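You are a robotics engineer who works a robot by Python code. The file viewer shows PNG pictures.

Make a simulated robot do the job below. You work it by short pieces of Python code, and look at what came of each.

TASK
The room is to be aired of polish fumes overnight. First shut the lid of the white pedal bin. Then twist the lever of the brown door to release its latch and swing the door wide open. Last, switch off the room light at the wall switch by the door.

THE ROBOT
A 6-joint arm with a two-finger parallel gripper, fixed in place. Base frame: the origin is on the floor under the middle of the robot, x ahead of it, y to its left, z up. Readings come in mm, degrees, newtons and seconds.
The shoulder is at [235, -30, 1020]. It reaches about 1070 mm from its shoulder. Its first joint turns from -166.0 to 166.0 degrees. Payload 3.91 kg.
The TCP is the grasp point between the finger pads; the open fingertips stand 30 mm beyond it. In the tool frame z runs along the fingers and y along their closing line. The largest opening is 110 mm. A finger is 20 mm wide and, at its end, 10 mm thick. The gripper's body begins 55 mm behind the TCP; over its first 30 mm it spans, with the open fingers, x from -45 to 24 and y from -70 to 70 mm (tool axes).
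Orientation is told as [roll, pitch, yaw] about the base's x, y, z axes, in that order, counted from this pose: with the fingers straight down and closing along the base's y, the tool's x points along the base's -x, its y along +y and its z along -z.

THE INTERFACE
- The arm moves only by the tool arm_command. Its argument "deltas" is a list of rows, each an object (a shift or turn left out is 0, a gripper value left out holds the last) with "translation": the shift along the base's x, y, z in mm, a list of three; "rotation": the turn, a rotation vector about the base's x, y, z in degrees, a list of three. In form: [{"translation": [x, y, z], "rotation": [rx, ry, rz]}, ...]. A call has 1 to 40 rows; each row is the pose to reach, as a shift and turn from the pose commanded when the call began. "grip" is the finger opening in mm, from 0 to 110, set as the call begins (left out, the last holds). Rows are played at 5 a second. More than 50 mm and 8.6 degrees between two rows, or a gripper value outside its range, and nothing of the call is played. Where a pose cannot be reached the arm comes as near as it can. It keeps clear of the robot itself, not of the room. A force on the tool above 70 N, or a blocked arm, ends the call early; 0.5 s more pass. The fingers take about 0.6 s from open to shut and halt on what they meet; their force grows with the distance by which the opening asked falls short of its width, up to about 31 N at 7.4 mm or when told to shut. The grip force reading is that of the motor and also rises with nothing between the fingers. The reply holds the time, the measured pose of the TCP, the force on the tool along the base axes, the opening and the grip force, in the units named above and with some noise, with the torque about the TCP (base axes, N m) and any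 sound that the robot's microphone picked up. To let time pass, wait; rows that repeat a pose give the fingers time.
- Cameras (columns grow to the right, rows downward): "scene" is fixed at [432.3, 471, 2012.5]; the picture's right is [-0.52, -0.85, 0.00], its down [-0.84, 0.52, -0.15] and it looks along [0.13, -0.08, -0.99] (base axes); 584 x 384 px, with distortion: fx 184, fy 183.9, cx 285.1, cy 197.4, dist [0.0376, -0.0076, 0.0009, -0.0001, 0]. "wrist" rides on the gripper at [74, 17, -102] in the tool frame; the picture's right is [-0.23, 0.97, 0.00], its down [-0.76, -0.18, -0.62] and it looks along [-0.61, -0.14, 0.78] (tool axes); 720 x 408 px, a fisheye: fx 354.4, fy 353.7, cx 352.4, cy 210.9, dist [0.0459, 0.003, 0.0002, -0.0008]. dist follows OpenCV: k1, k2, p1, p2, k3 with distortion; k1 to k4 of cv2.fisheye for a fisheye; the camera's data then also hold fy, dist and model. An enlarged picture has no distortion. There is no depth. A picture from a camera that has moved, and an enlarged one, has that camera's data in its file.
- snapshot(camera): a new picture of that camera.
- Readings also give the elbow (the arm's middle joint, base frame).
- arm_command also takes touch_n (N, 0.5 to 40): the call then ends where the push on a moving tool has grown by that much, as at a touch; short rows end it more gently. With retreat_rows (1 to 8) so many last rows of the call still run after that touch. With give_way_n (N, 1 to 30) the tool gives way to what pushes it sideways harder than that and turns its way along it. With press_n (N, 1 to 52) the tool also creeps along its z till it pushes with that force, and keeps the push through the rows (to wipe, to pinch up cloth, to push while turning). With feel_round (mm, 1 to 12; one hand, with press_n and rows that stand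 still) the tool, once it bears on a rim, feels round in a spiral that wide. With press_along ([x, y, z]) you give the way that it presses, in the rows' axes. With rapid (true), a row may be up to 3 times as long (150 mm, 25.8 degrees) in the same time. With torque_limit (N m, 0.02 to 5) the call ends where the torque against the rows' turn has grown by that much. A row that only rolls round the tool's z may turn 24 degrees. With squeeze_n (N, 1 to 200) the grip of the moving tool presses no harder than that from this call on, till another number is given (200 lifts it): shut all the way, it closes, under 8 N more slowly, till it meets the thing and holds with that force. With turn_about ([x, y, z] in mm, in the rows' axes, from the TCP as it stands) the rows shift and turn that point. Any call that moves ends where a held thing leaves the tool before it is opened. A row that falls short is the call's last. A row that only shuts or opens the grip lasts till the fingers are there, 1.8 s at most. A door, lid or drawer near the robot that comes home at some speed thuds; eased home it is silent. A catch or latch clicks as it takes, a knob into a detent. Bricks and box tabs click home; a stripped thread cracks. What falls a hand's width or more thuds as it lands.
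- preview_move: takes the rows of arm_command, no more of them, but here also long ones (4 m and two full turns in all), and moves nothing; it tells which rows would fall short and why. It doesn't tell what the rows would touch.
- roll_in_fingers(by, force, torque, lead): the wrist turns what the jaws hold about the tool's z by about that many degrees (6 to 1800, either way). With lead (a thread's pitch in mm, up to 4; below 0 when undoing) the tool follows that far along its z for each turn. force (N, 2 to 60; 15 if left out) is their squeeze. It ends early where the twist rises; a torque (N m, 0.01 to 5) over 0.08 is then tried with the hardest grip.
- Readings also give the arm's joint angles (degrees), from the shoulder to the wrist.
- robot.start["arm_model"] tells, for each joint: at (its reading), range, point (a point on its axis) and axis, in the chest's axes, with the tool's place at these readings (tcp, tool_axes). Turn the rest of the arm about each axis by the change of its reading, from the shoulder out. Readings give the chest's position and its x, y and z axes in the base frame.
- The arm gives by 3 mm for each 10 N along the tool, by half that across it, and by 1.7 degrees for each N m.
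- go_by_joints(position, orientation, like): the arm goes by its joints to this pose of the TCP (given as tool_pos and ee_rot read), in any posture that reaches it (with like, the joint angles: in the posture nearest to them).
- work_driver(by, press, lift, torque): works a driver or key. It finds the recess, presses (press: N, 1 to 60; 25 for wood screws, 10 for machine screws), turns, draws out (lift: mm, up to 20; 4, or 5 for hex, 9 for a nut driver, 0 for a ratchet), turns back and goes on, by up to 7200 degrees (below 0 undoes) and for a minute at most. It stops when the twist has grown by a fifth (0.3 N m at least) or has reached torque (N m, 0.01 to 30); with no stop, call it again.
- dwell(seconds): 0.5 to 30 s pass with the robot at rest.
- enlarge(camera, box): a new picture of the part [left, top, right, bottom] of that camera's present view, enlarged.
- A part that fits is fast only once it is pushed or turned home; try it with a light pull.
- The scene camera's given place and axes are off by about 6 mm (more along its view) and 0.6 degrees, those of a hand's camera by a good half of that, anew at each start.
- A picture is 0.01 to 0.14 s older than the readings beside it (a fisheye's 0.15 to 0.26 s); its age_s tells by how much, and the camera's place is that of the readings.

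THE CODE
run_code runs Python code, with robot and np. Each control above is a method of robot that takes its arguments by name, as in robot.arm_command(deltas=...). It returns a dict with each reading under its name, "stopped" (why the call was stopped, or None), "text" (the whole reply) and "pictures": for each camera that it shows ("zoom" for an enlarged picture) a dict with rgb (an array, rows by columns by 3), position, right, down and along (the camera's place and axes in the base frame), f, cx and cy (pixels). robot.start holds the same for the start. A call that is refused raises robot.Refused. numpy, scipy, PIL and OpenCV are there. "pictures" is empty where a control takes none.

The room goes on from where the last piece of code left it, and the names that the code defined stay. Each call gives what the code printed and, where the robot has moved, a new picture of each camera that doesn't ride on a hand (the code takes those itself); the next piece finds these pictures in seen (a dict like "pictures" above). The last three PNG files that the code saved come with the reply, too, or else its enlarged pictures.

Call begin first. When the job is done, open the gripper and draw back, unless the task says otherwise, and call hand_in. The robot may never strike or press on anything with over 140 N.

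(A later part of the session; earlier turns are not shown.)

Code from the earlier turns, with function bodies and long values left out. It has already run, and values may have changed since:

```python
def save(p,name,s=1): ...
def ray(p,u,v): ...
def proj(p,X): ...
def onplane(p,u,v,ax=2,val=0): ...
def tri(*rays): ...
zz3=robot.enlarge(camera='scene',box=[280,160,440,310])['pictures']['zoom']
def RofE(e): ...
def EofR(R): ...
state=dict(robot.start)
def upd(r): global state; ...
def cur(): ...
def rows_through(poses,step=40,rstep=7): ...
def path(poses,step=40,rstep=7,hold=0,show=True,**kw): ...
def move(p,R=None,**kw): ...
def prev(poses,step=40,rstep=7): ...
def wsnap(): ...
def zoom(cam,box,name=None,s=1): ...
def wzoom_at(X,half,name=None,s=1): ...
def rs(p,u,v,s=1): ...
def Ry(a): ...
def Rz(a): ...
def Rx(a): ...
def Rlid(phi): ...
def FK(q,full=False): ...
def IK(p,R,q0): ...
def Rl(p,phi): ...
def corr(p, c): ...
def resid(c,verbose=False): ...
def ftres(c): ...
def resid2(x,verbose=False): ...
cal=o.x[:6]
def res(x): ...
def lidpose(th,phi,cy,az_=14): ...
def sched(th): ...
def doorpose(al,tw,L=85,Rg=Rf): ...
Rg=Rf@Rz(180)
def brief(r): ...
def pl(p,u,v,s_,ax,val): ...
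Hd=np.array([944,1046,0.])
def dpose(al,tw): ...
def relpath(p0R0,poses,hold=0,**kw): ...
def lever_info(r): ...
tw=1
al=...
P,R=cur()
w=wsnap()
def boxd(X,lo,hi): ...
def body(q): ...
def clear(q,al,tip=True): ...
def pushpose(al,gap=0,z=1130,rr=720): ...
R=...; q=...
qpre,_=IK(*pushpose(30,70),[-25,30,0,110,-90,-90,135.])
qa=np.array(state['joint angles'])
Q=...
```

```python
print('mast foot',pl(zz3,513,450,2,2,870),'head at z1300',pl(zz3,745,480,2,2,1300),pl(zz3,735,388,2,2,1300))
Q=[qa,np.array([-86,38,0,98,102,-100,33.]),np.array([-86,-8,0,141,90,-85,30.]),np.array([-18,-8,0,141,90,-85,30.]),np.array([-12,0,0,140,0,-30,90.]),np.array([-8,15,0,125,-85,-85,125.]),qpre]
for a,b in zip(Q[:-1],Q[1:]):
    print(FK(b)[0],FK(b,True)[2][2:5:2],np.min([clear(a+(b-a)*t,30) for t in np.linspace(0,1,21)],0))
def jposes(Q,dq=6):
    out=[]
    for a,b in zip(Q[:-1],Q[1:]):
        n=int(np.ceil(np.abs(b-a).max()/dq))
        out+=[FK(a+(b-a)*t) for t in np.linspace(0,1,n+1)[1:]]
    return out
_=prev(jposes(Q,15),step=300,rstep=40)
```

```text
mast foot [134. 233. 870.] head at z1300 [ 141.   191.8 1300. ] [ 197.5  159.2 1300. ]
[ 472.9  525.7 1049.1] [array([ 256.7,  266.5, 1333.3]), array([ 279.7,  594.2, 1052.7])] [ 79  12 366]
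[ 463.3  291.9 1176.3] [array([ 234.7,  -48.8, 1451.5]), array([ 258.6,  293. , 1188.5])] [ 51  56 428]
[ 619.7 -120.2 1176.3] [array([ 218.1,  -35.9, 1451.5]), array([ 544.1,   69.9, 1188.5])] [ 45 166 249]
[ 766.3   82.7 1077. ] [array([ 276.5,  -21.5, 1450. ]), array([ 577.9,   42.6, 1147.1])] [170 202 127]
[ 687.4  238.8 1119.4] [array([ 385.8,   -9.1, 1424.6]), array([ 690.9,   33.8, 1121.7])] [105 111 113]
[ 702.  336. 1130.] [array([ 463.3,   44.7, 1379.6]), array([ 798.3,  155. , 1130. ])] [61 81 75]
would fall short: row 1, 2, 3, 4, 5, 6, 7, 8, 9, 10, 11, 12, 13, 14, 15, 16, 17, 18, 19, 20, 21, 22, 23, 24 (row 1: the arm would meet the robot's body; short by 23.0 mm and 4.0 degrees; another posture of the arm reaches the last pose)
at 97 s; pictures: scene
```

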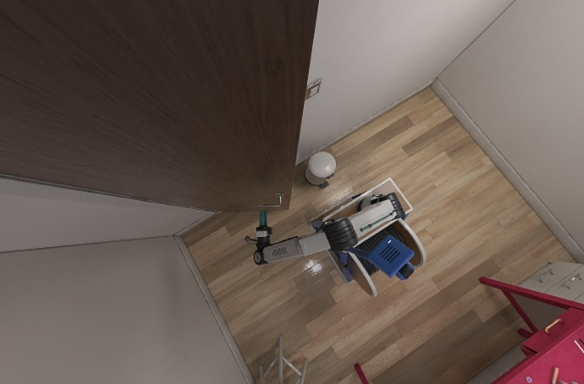

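```python
Q=[qa,np.array([-79,44,0,84,80,-90,35.]),np.array([-76,40,0,88,0,-100,90.]),np.array([-74,-5,0,138,0,-108,90.]),np.array([-14,-5,0,138,0,-108,90.]),np.array([-10,15,0,122,-88,-92,128.]),qpre]
for a,b in zip(Q[:-1],Q[1:]):
    print(FK(b)[0],FK(b,True)[2][2:5:2],np.min([clear(a+(b-a)*t,30) for t in np.linspace(0,1,21)],0))
_=prev(jposes(Q,15),step=300,rstep=40)
```

```text
[ 570.6  633.1 1096.4] [array([ 298.7,  292.4, 1300.5]), array([ 368.2,  650. , 1068.3])] [ 78  11 331]
[ 421.9  715.9 1271.5] [array([ 310.5,  268.9, 1322.7]), array([ 398.7,  622.4, 1090.6])] [ 93  73 331]
[ 355.3  386.4 1374.7] [array([ 237. ,  -26.4, 1451.9]), array([ 331.5,  303. , 1188.9])] [135 142 458]
[ 656.3   74.8 1374.7] [array([ 239.7,  -29.2, 1451.9]), array([ 572.2,   53.7, 1188.9])] [ 18 195 226]
[ 668.3  254.1 1148.3] [array([ 385. ,   -3.8, 1424.6]), array([ 703.6,   52.4, 1138.3])] [ 78 125 169]
[ 702.  336. 1130.] [array([ 463.3,   44.7, 1379.6]), array([ 798.3,  155. , 1130. ])] [61 81 75]
every row is in reach
at 97 s; pictures: scene
```

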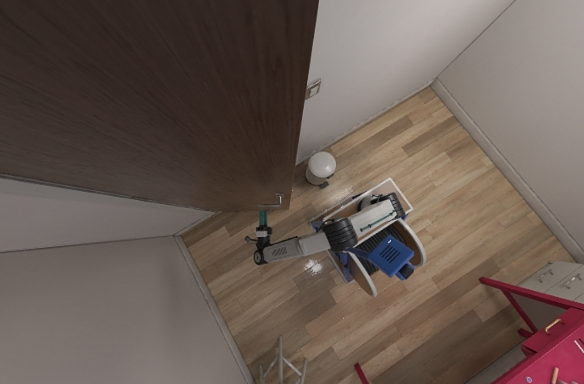

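```python
Q=[qa,np.array([-79.5,47,0,84,85,-100,38.]),np.array([-76,40,0,88,0,-100,90.]),np.array([-72,-20,0,140,0,-106,90.]),np.array([-14,-20,0,140,0,-106,90.]),np.array([-10,15,0,122,-88,-92,128.]),qpre]
for a,b in zip(Q[:-1],Q[1:]):
    print(FK(b)[0],FK(b,True)[2][2:5:2],np.min([clear(a+(b-a)*t,30) for t in np.linspace(0,1,21)],0))
t=prev(jposes(Q,15),step=300,rstep=40)['text']
if 'every row' in t:
    r=path(jposes(Q[:3],5),grip=0,hold=1)
    r=path(jposes(Q[2:4],3),hold=1)
    w=wsnap(); save(w,'w.png',1.2)
```

```text
[ 557.6  601.  1068.7] [array([ 298.4,  306.9, 1282.9]), array([ 362.6,  652.7, 1032. ])] [ 79  12 344]
[ 421.9  715.9 1271.5] [array([ 310.5,  268.9, 1322.7]), array([ 398.7,  622.4, 1090.6])] [ 87  45 342]
[ 339.3  288.2 1457.9] [array([ 202.6, -132.9, 1438.2]), array([ 324.,  241., 1259.])] [134 147 458]
[ 560.7   50.9 1457.9] [array([ 131.1,  -56.3, 1438.2]), array([ 512.5,   38.8, 1259. ])] [102 287 307]
[ 668.3  254.1 1148.3] [array([ 385. ,   -3.8, 1424.6]), array([ 703.6,   52.4, 1138.3])] [ 78 125 169]
[ 702.  336. 1130.] [array([ 463.3,   44.7, 1379.6]), array([ 798.3,  155. , 1130. ])] [61 81 75]
every row is in reach
t 101.8 pos [425.5, 711.9, 1273.5] rot [151.8   0.  -13.6] F [0.1, 0.0, 0.3] mean None T [0.0, -0.02, 0.0] w 0.1 gf 23.5 stop None
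   q [-75.6, 39.4, 0.0, 88.8, -0.3, -99.8, 90.7]
t 106.3 pos [338.9, 290.5, 1457.9] rot [165.9   0.1 -18.3] F [0.7, -0.5, -1.0] mean None T [0.01, -0.01, 0.03] w 0.1 gf 23.2 stop None
   q [-72.1, -19.5, 0.0, 139.7, 0.2, -106.2, 89.7]
at 106 s; pictures: scene, w.png
```

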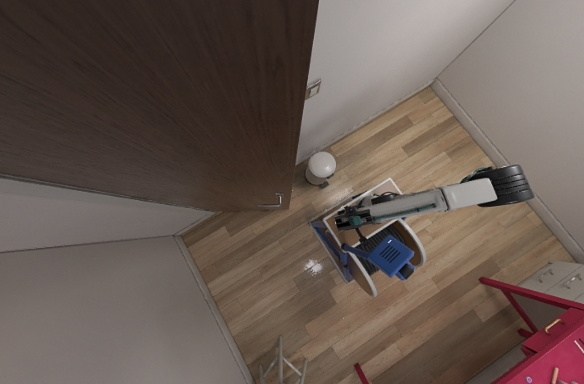

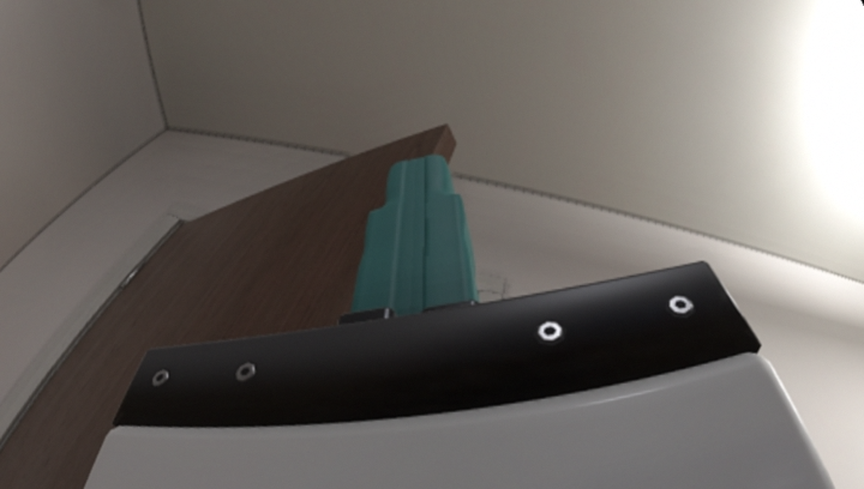

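```python
r=path(jposes(Q[3:5],4),hold=1)
r=path(jposes(Q[4:6],5),hold=2)
wH=wsnap(); save(wH,'w0.png',1.2)
r=path(jposes(Q[5:7],3)+[pushpose(30,70)],hold=2)
wI=wsnap(); save(wI,'w.png',1.5)
```

```text
t 109.8 pos [558.4, 49.8, 1457.3] rot [166.1  -0.5 -75.7] F [0.1, 0.5, 0.0] mean None T [0.02, 0.0, -0.02] w 0.1 gf 22.8 stop None
   q [-13.6, -20.0, 0.0, 140.0, -0.5, -106.1, 90.3]
t 114.0 pos [669.7, 255.9, 1145.8] rot [92.9 -5.1  9.2] F [0.3, -1.0, 0.0] mean [0.1, -0.15, -0.52] T [-0.04, 0.02, 0.02] w 0.1 gf 23.9 stop None
   q [-10.2, 15.3, 0.0, 122.0, -87.5, -91.7, 127.7]
t 116.1 pos [701.5, 336.5, 1131.1] rot [89.8  0.  28.2] F [0.1, -0.3, 0.4] mean [0.24, 0.42, 0.08] T [0.02, 0.01, 0.02] w 0.1 gf 23.5 stop None
   q [-18.2, 28.0, 0.0, 102.5, -96.5, -97.4, 139.0]
at 116 s; pictures: scene, w0.png, w.png
```

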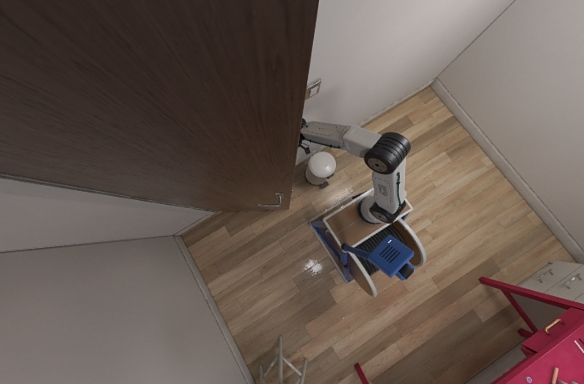

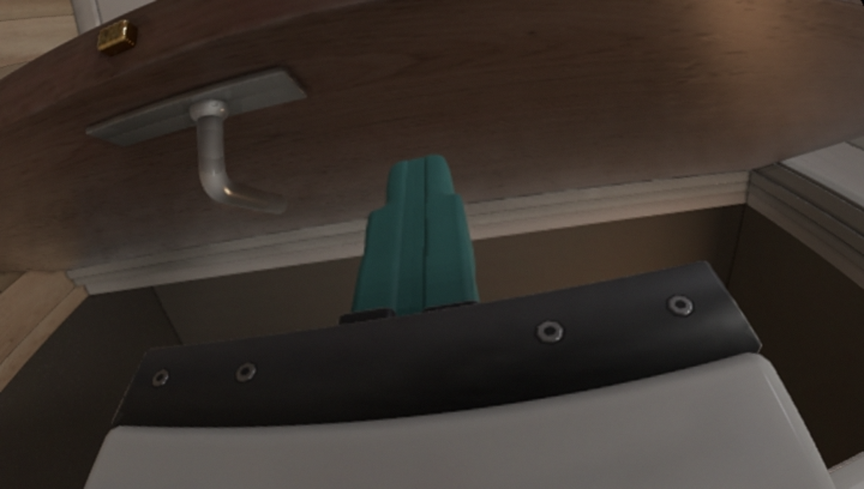

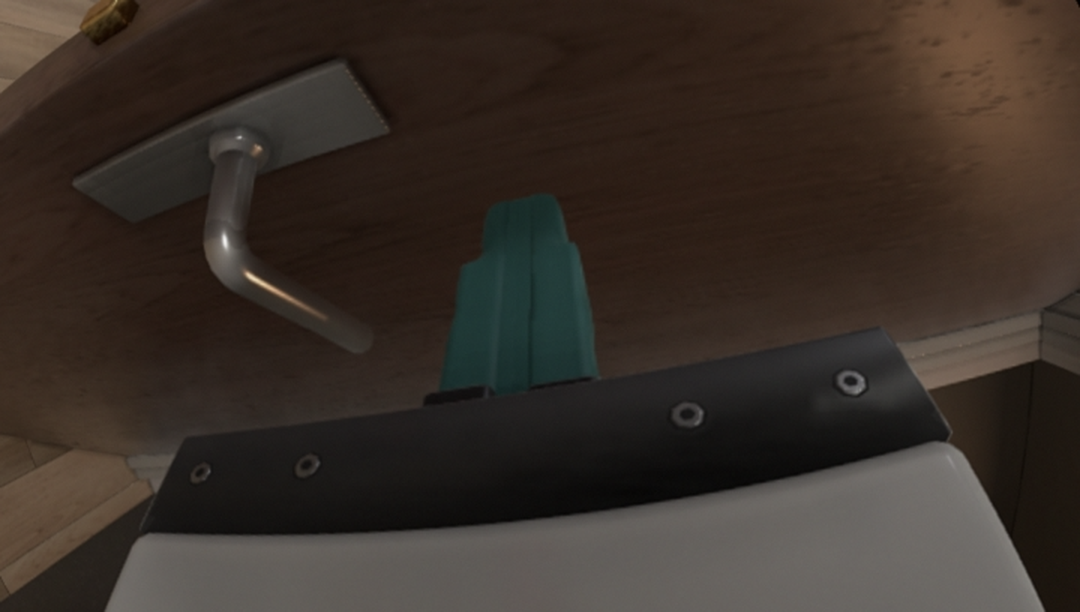

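```python
cH,cI=corr(wH,cal),corr(wI,cal)
X,e=tri(rs(cH,306,96,1.2),rs(cI,389,130,1.5)); print(X,e,(X-Hd)@Rz(-30)+Hd)
t=prev([pushpose(a) for a in range(30,62,4)],step=300,rstep=40)['text']
r=move(*pushpose(30,15),step=20,touch_n=10)
r=path([pushpose(30,g) for g in (12,9,6,3,0)]+[pushpose(a) for a in np.r_[30.3,30.6,np.arange(31,45.1,1)]],hold=3,touch_n=20)
w=wsnap(); save(w,'w.png',1.2)
```

```text
[ 636.3  410.4 1081.1] [0.1, 0.1] [ 995.3  341.7 1081.1]
every row is in reach
t 118.6 pos [655.1, 363.0, 1132.8] rot [90.3  0.2 28. ] F [0.9, 0.0, -1.5] mean None T [0.03, -0.01, -0.01] w 0.1 gf 23.6 stop None
   q [-22.3, 24.3, 0.0, 108.8, -93.7, -94.4, 136.9]
t 128.1 pos [479.8, 473.0, 1128.5] rot [90.   0.  21.3] F [-0.2, 0.4, 0.3] mean [0.3, -0.05, 0.06] T [0.01, 0.03, 0.0] w 0.1 gf 23.0 stop None
   q [-44.4, 12.7, 0.0, 126.8, -72.1, -75.2, 128.1]
at 128 s; pictures: scene, w.png
```

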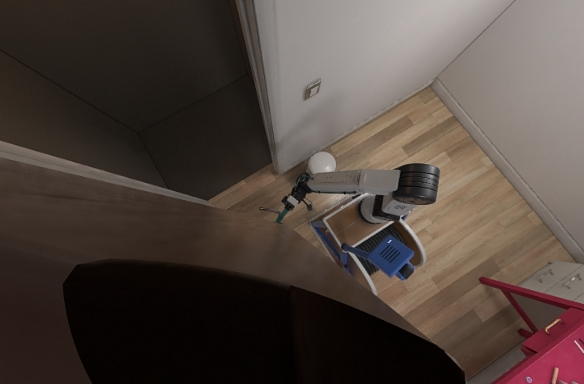

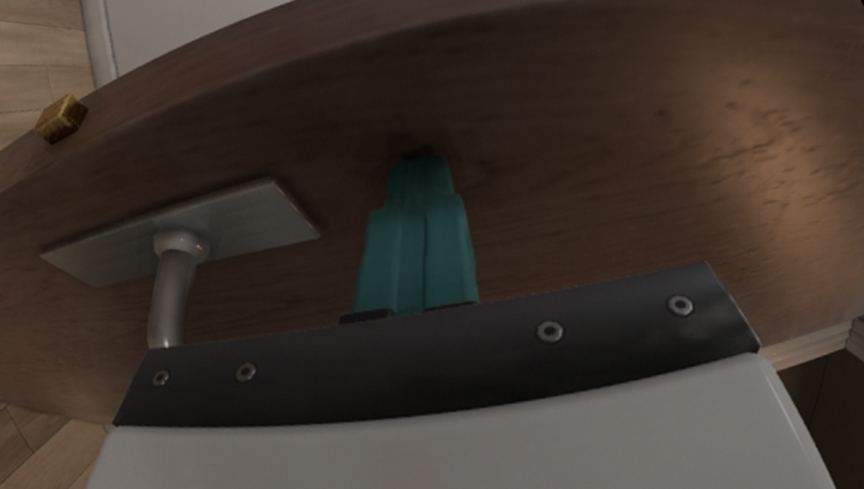

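```python
r=path([pushpose(a) for a in np.r_[45.3,45.7,np.arange(46,59.1,1),59.5,59.8,60]],hold=3,touch_n=15)
w=wsnap(); save(w,'w.png',1.2)
def push2(al,gap=0,z=1130,rr=500):
    tip=Hd+Rz(-al)@np.array([50+gap,-rr,0])+[0,0,z]
    hd=np.interp(al,[60,90],[100,82]); R=Rz(hd)@Rg
    return tip-30*R[:,2],R
for rr in (560,520,480):
    q=np.array(state['joint angles'])
    for a in (60,70,80,90,92):
        p,R=push2(a,rr=rr); q,e=IK(p,R,q); print(rr,a,p,q,round(e,1),clear(q,a,False))
    _=prev([pushpose(60,40),push2(60,40,rr=rr)]+[push2(a,rr=rr) for a in range(60,93,2)],step=300,rstep=40)
```

```text
t 136.7 pos [352.9, 613.8, 1131.7] rot [89.9  0.2 14.2] F [0.2, -0.4, -0.1] mean [-0.09, 0.09, 0.21] T [0.0, 0.02, -0.01] w 0.1 gf 23.7 stop None
   q [-69.3, 15.8, 0.0, 122.0, -43.4, -56.6, 117.5]
560 60 [ 489.2  693.2 1130. ] [-61.   28.6   0.  101.9 -51.3 -53.8 126.4] 0.0 (66, 22, 348)
560 70 [ 437.   777.6 1130. ] [-70.4  33.5   0.   93.4 -36.  -43.  118. ] 0.0 (69, 23, 422)
560 80 [ 400.1  869.5 1130. ] [-77.3  42.2   0.   77.9 -20.7 -31.9 107.8] 0.0 (72, 24, 480)
560 90 [ 379.8  966.3 1130. ] [-81.7  56.2   0.   52.   -0.9 -18.2  90.8] 0.0 (75, 26, 515)
560 92 [ 378.4  985.9 1130. ] [-82.   60.3   0.   44.1   0.1 -14.4  89.9] 0.0 (76, 28, 517)
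every row is in reach
520 60 [ 523.9  713.2 1130. ] [-59.1  32.4   0.   95.4 -54.7 -53.3 130.2] 0.0 (66, 38, 314)
520 70 [ 474.6  791.2 1130. ] [-67.7  36.6   0.   88.1 -41.  -42.5 122.6] 0.0 (69, 43, 384)
520 80 [ 439.5  876.5 1130. ] [-74.4  44.4   0.   73.9 -27.  -31.2 113.6] 0.0 (72, 48, 441)
520 90 [ 419.8  966.3 1130. ] [-78.9  57.5   0.   49.4 -10.4 -17.2 100. ] 0.0 (75, 53, 475)
520 92 [ 418.4  984.5 1130. ] [-79.3  61.6   0.   41.6 -11.8 -13.5 101.5] 0.0 (76, 56, 477)
every row is in reach
480 60 [ 558.5  733.2 1130. ] [-57.5  36.5   0.   88.3 -58.1 -52.7 134.3] 0.0 (66, 74, 279)
480 70 [ 512.1  804.9 1130. ] [-65.3  39.9   0.   82.1 -45.9 -42.  127.5] 0.0 (69, 79, 347)
480 80 [ 478.9  883.4 1130. ] [-71.6  47.    0.   69.2 -33.7 -30.6 119.8] 0.0 (72, 84, 401)
480 90 [ 459.8  966.3 1130. ] [-76.2  59.4   0.   45.8 -21.2 -16.3 110.5] 0.0 (75, 90, 435)
480 92 [ 458.4  983.1 1130. ] [-76.5  63.5   0.   37.9 -25.7 -12.7 115.2] 0.0 (76, 93, 437)
every row is in reach
at 137 s; pictures: scene, w.png
```

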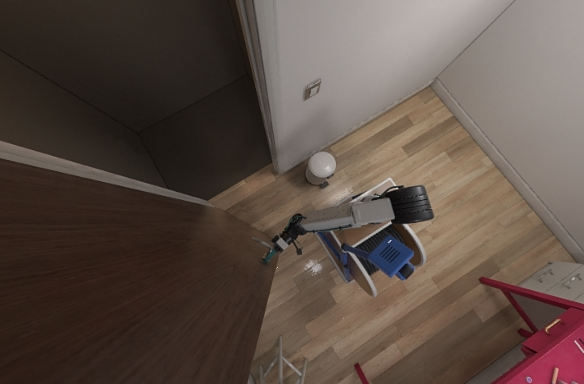

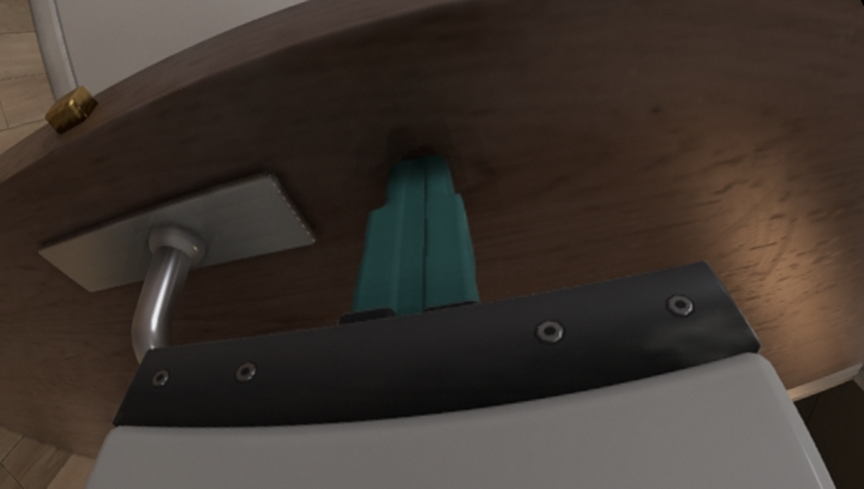

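```python
r=path([pushpose(60,40),push2(60,40),push2(60,14)],step=25,hold=1)
r=path([push2(60,g) for g in (11,8,5,2,0)]+[push2(a) for a in np.r_[60.4,np.arange(61,78.1,1)]],hold=2,touch_n=15)
if not r['stopped']:
    r=path([push2(a) for a in np.r_[78.4,np.arange(79,86,1),np.arange(86,90.1,.4)]],hold=3,touch_n=10)
w=wsnap(); save(w,'w.png',1.2)
```

```text
t 139.7 pos [548.7, 709.5, 1129.8] rot [89.8 -0.3 10.2] F [-0.6, -0.5, -0.9] mean None T [0.0, -0.03, 0.02] w 0.1 gf 22.9 stop None
   q [-57.1, 33.7, 0.0, 93.2, -57.5, -54.1, 132.2]
t 147.8 pos [465.6, 863.9, 1130.8] rot [90.1 -0.1 -0.6] F [-0.4, -0.1, 0.3] mean [0.0, 0.32, -0.08] T [-0.02, 0.01, -0.02] w 0.1 gf 23.6 stop None
   q [-71.7, 44.2, 0.0, 74.6, -33.3, -33.3, 118.7]
t 153.4 pos [438.0, 967.0, 1126.7] rot [90.  -0.1 -8. ] F [0.0, -0.1, 0.7] mean [0.02, -0.12, 0.2] T [0.01, 0.01, 0.01] w 0.1 gf 23.7 stop None
   q [-77.6, 58.6, 0.0, 47.6, -15.6, -16.8, 104.8]
at 153 s; pictures: scene, w.png
```

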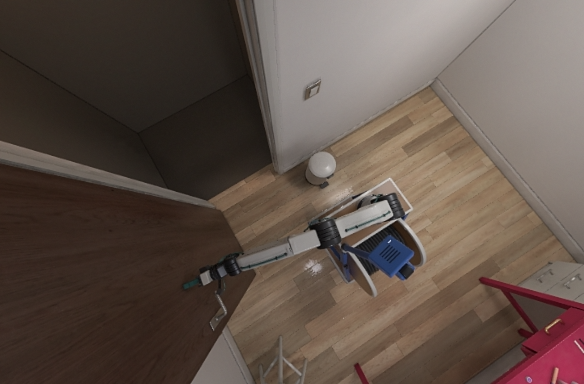

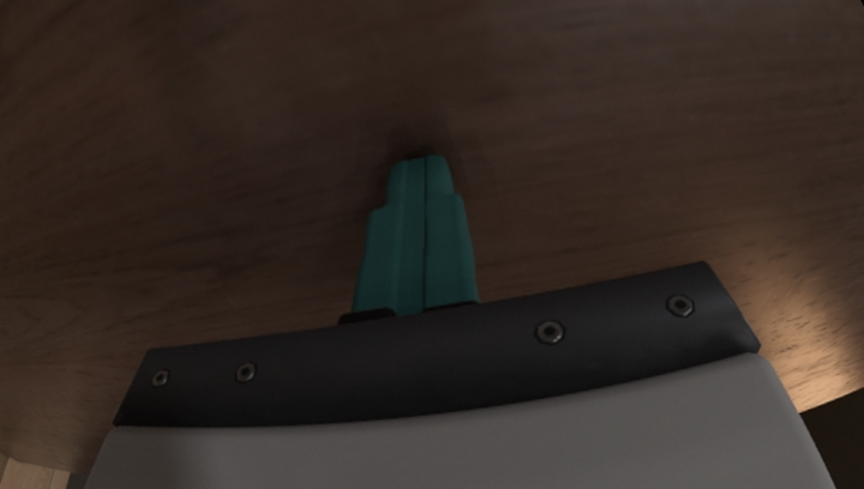

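```python
P,R=cur()
r=move([470,720,1130],Rz(75)@Rg,step=30)
qa=np.array(state['joint angles'])
pv=np.array([830,10,1185.]); qs,e=IK(pv,Rg,[0,15,0,125,0,-50,90]); print(qs,e)
Q=[qa,np.array([-55,10,0,125,0,-45,90.]),qs]
for a,b in zip(Q[:-1],Q[1:]): print(np.min([clear(a+(b-a)*t,90) for t in np.linspace(0,1,21)],0))
t=prev(jposes(Q,15),step=300,rstep=40)['text']
if 'every row' in t:
    r=path(jposes(Q[:2],3)); r=path(jposes(Q[1:],3)+[(pv,Rg)],hold=3,grip=90)
    wJ=wsnap(); save(wJ,'w.png',1.2); zJ=wzoom_at([940,-8,1130],90,'z.png',1.5)
zd=zoom('scene',[130,180,290,370],'z2.png',2)
```

```text
t 155.7 pos [471.4, 719.3, 1130.6] rot [ 90.3   0.3 -15. ] F [0.7, 0.7, -0.9] mean None T [0.01, 0.0, -0.02] w 0.1 gf 23.5 stop None
   q [-71.6, 26.9, 0.0, 104.7, -5.1, -42.0, 94.1]
[ -5.9   1.    0.  132.2   8.6 -43.5  83.8] 8.269451547462651e-06
[241 239 299]
[457 477  70]
every row is in reach
t 157.6 pos [611.5, 506.5, 1163.3] rot [ 89.7  -0.2 -34.9] F [-0.6, 0.6, 0.0] mean None T [-0.01, 0.01, 0.02] w 0.1 gf 23.5 stop None
   q [-54.9, 9.9, 0.0, 124.7, -0.1, -44.4, 89.9]
t 161.8 pos [830.5, 9.6, 1182.6] rot [ 90.   -0.1 -90.5] F [0.8, -0.1, -0.4] mean [0.01, -0.29, 0.09] T [0.0, -0.01, 0.02] w 90.6 gf 0.1 stop None
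   q [-6.1, 1.5, 0.0, 132.0, 9.6, -44.1, 83.0]
at 162 s; pictures: scene, w.png, z.png, z2.png
```

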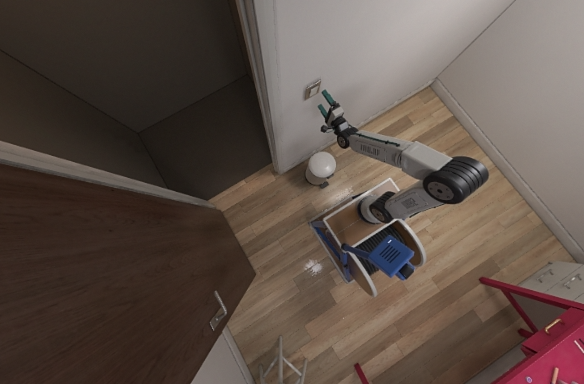

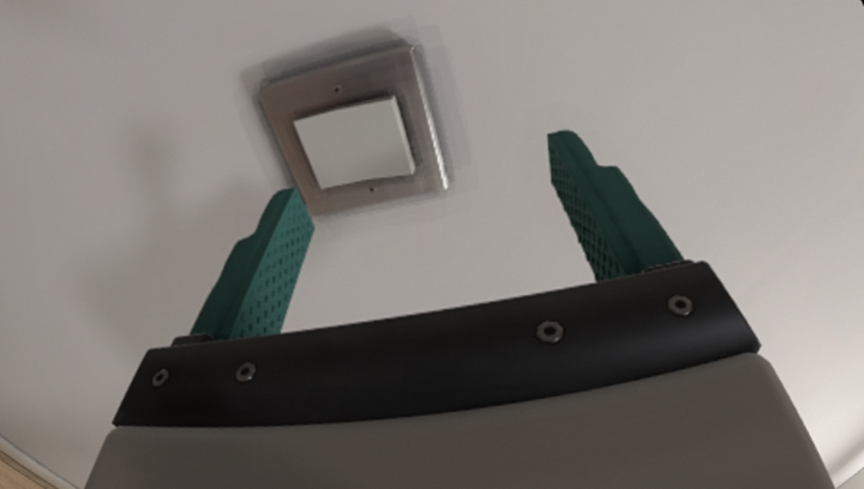

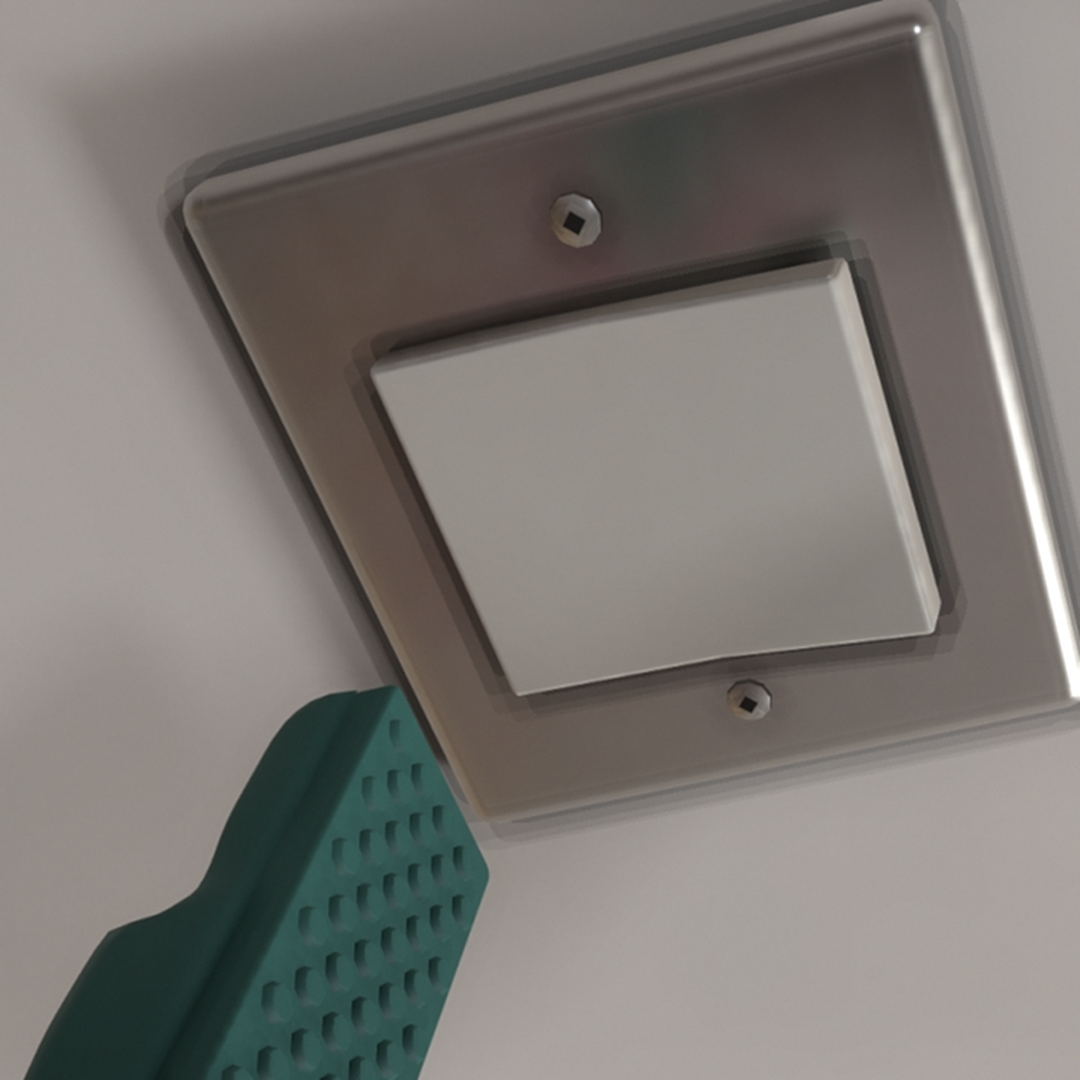

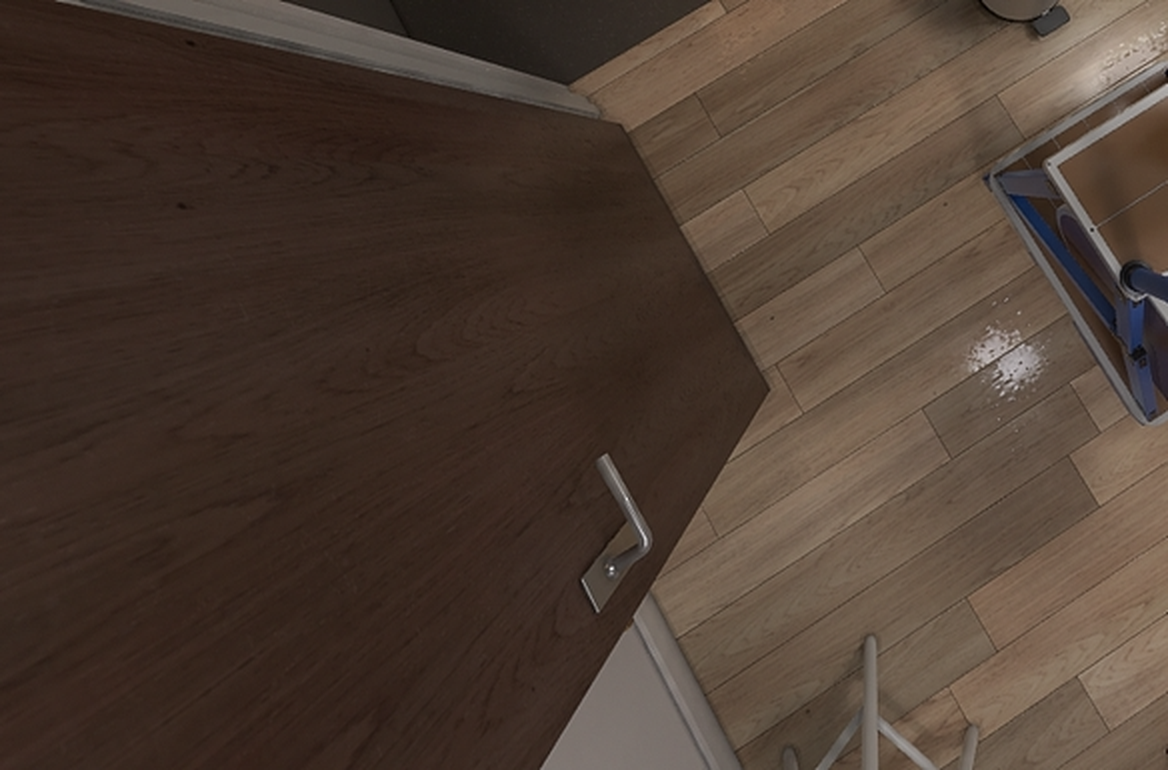

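```python
a,b=pl(zd,622,124,2,2,8),pl(zd,769,389,2,2,8); print(a,b,'door angle',np.degrees(np.arctan2(-(b-a)[0],-(b-a)[1])))
r=move([845,10,1115],Rg,hold=3,grip=110,step=20)
zK=wzoom_at([940,0,1130],100,'z.png',1.5)
```

```text
[940.9 981.8   8. ] [166.5 987.4   8. ] door angle 90.40930202071364
t 163.3 pos [842.9, 10.3, 1116.5] rot [ 90.2  -0.2 -90. ] F [0.2, 0.5, 0.4] mean [0.05, 0.08, 0.13] T [-0.04, 0.03, -0.02] w 109.9 gf 0.1 stop None
   q [-5.8, 10.0, 0.0, 133.4, 7.2, -53.8, 85.6]
at 163 s; pictures: scene, z.png
```

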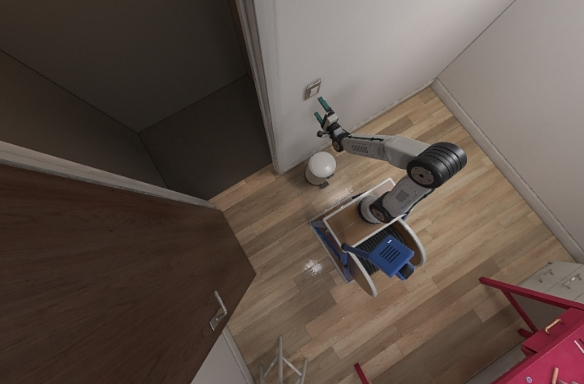

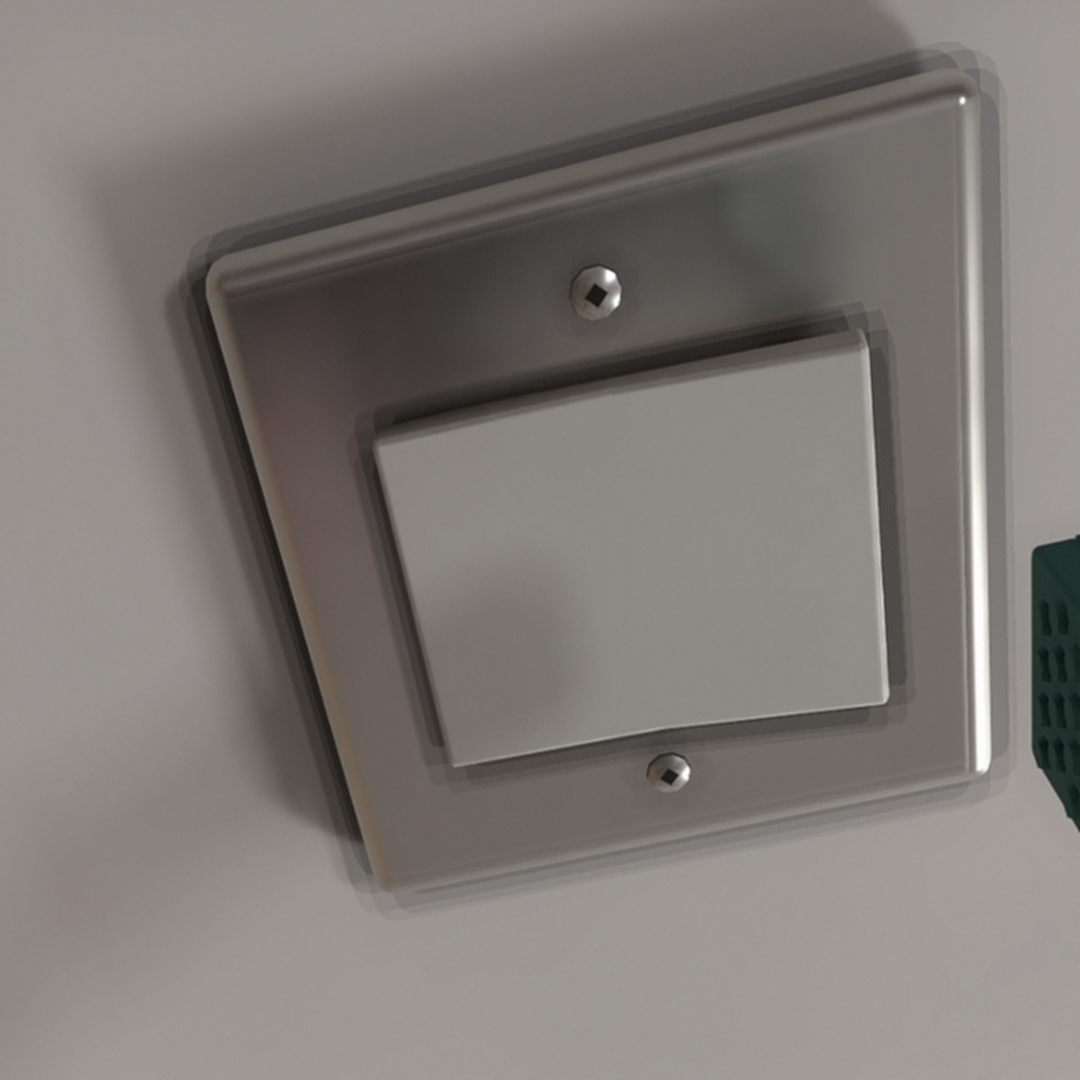

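```python
cJ,cK=corr(zJ,cal),corr(zK,cal)
sw={}
for n,a,b in [('screwL',(574,222),(595,295)),('screwR',(748,704),(669,777)),('topL',(833,278),(862,346)),('topR',(931,632),(886,702)),('botL',(372,373),(377,446)),('botR',(517,695),(452,767)),('midR',(720,657),(670,728))]:
    sw[n],e=tri(rs(cJ,*a,1.5),rs(cK,*b,1.5)); print(n,sw[n],e)
s_before=robot.snapshot(camera='scene')['pictures']['scene']; print(s_before['rgb'].mean())
```

```text
screwL [ 939.1   32.7 1142.8] [0.5, 0.5]
screwR [ 938.6  -29.  1142.6] [0.4, 0.4]
topL [ 931.2   22.8 1169.6] [0.4, 0.4]
topR [ 929.6  -19.6 1169.5] [0.3, 0.3]
botL [ 935.4   23.4 1115.7] [0.5, 0.5]
botR [ 936.4  -19.6 1115.1] [0.4, 0.4]
midR [ 931.4  -17.9 1143.3] [0.4, 0.4]
82.0095634750761
at 163 s; pictures: none, as the robot has not moved
```

```python
r=move([880,1.5,1163],Rg,hold=5,grip=0,step=15)
P,R=cur(); r=move([890,1.5,1163],Rg,hold=2,step=5)
w=wsnap(); save(w,'w0.png',1.2)
P,R=cur()
r=move([908,P[1],P[2]],R,step=1.0,hold=1,touch_n=6)
w=wsnap(); save(w,'w.png',1.2); print(robot.snapshot(camera='scene')['pictures']['scene']['rgb'].mean())
```

```text
t 165.4 pos [880.9, 2.6, 1162.0] rot [ 90.1   0.5 -90. ] F [0.6, 0.6, 0.7] mean [0.02, 0.16, 0.45] T [0.02, -0.03, 0.03] w 0.0 gf 24.2 stop None
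   q [-4.2, 9.1, 0.0, 126.0, 6.0, -45.3, 86.3]
t 166.3 pos [889.7, -1.3, 1163.7] rot [ 89.7   0.1 -90.1] F [0.6, 0.1, 0.7] mean [0.05, 0.01, -0.3] T [0.04, -0.03, 0.02] w 0.0 gf 24.1 stop None
   q [-3.8, 9.8, 0.0, 124.6, 5.5, -44.3, 86.2]
t 170.3 pos [903.3, 0.4, 1163.4] rot [ 89.7   0.1 -90.1] F [-1.6, 0.0, 0.6] mean None T [0.02, 0.03, 0.03] w 0.0 gf 24.3 stop stopped in row 17: the force on the tool changed by as much as was asked; the commanded pose now lies on the row's line, as far along as the tool got
   q [-3.7, 11.5, 0.0, 122.6, 5.4, -44.0, 86.2]
   >> heard: click
45.10552077387747
at 170 s; pictures: scene, w0.png, w.png
```

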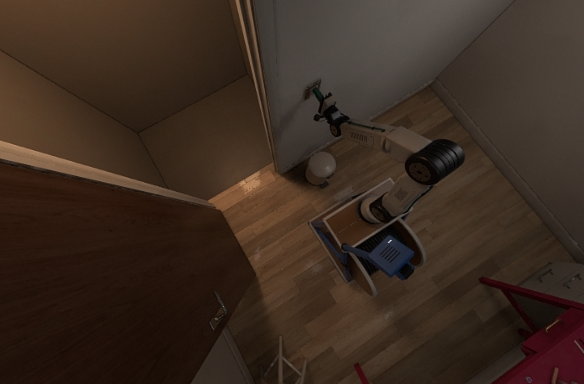

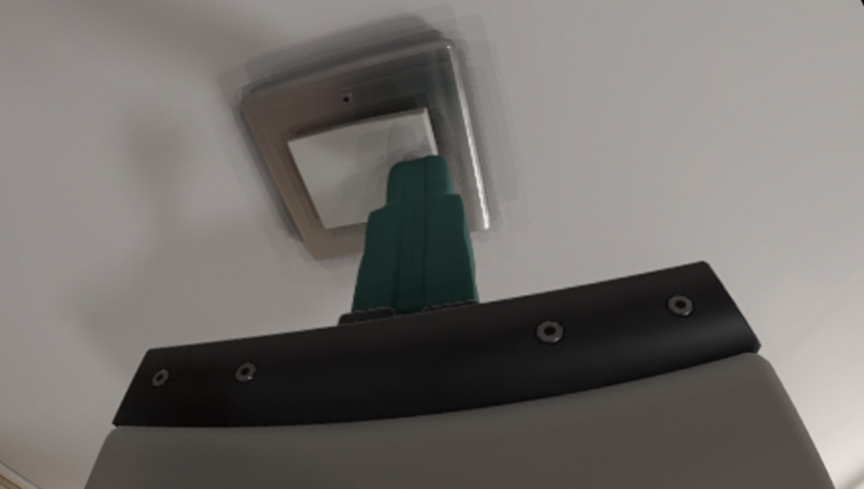

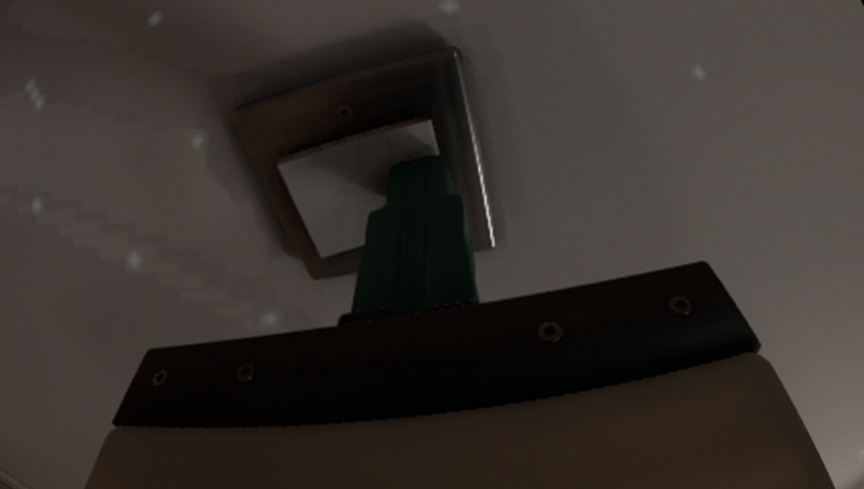

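```python
P,R=cur()
r=move(P-[50,0,0],R,step=10)
r=move([760,0,1250],Rg,grip=110,step=25,hold=2)
r=upd(robot.dwell(seconds=6)); brief(r)
def bright(p,g=1.8): return np.clip(p['rgb'].astype(float)*g,0,255).astype(np.uint8)
save(bright(zoom('scene',[290,125,350,195])),'z.png',2)
save(bright(zoom('scene',[130,180,290,370])),'z2.png',2)
save(bright(zoom('scene',[295,70,335,110])),'z3.png',1.6)
print(robot.snapshot(camera='scene')['pictures']['scene']['rgb'].mean())
```

```text
t 171.7 pos [850.7, 1.3, 1162.8] rot [ 89.7   0.1 -90.1] F [0.6, -0.1, 0.2] mean None T [0.0, 0.02, -0.01] w 0.0 gf 24.4 stop None
   q [-4.3, 5.7, 0.0, 130.2, 6.0, -45.8, 85.9]
t 173.4 pos [760.3, 0.3, 1253.8] rot [ 89.9  -0.4 -89.6] F [0.6, 0.2, 0.5] mean [-0.28, -0.11, -0.06] T [0.01, 0.07, -0.01] w 109.4 gf 0.1 stop None
   q [-5.0, -14.1, 0.0, 136.2, 8.8, -32.3, 82.2]
t 179.4 pos [760.5, 0.3, 1253.8] rot [ 89.9  -0.4 -89.6] F [0.5, 0.4, -0.6] mean [0.07, -0.05, -0.02] T [-0.01, -0.01, -0.01] w 109.4 gf 0.0 stop None
   q [-5.0, -14.1, 0.0, 136.2, 8.8, -32.3, 82.3]
45.17052089278919
at 179 s; pictures: scene, z.png, z2.png, z3.png
```

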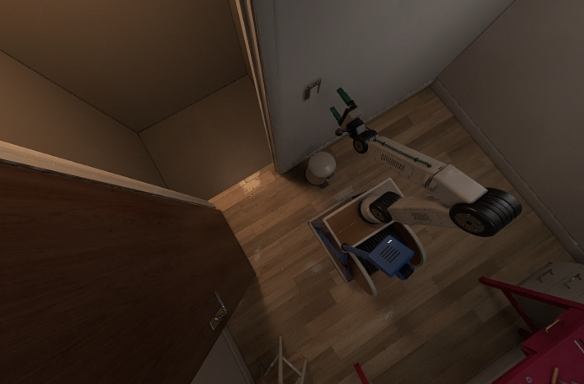

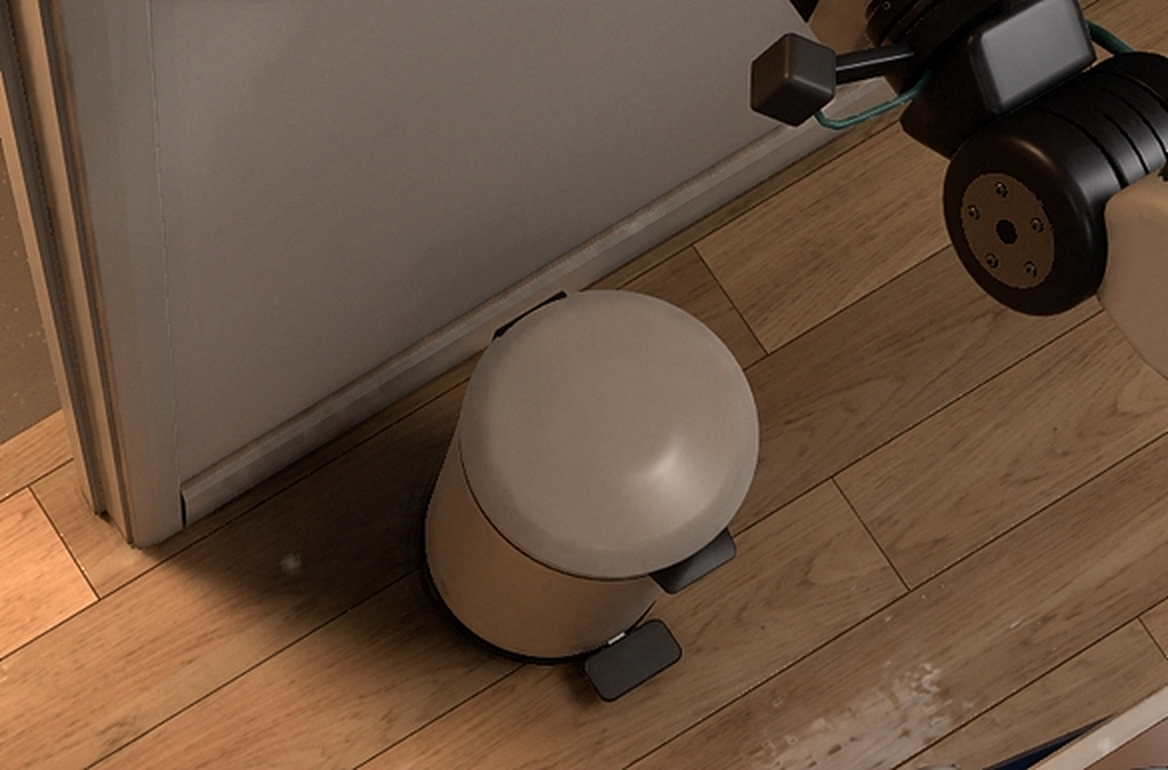

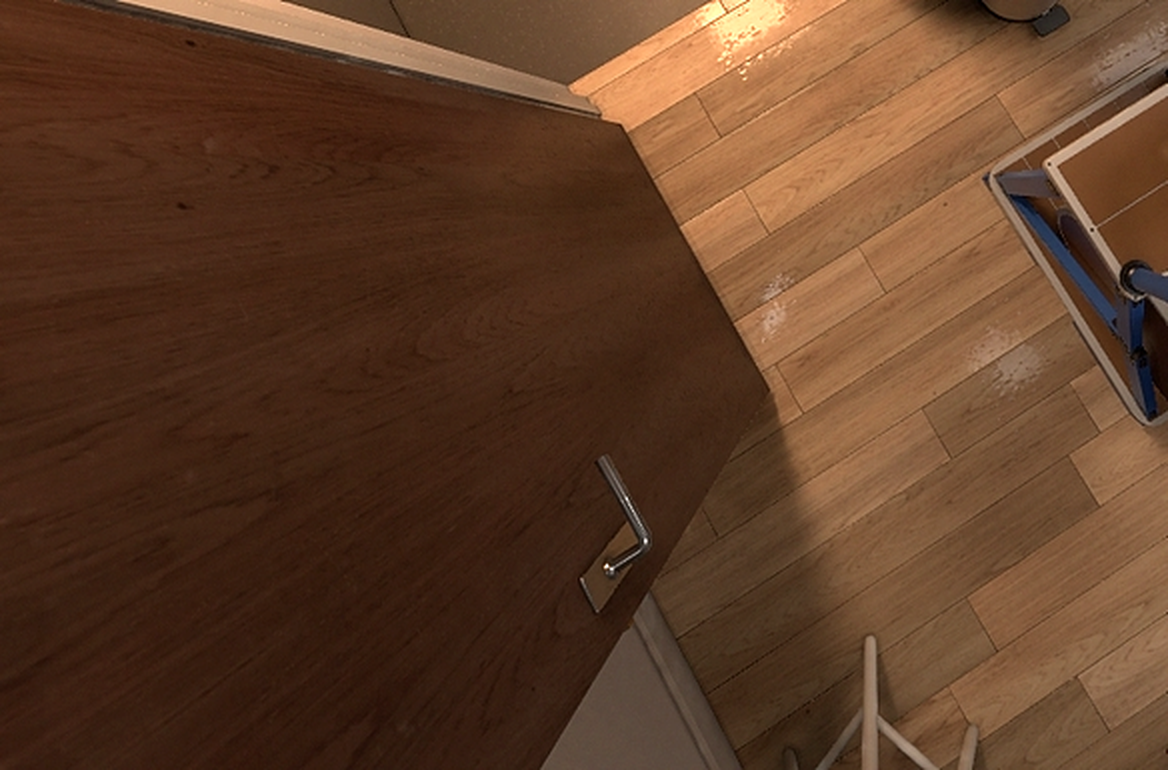

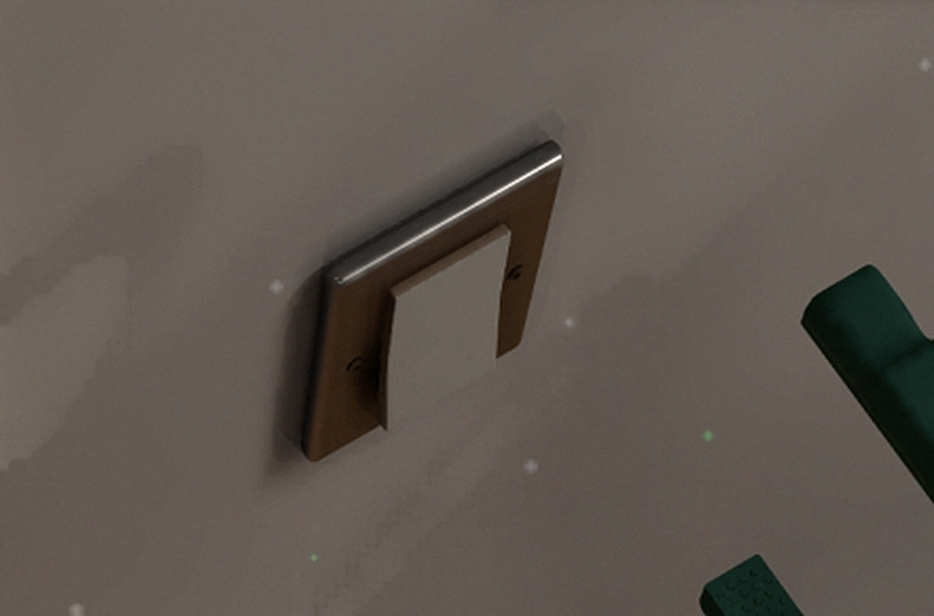

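Request:
hand_in()

```text
Handed in.
```

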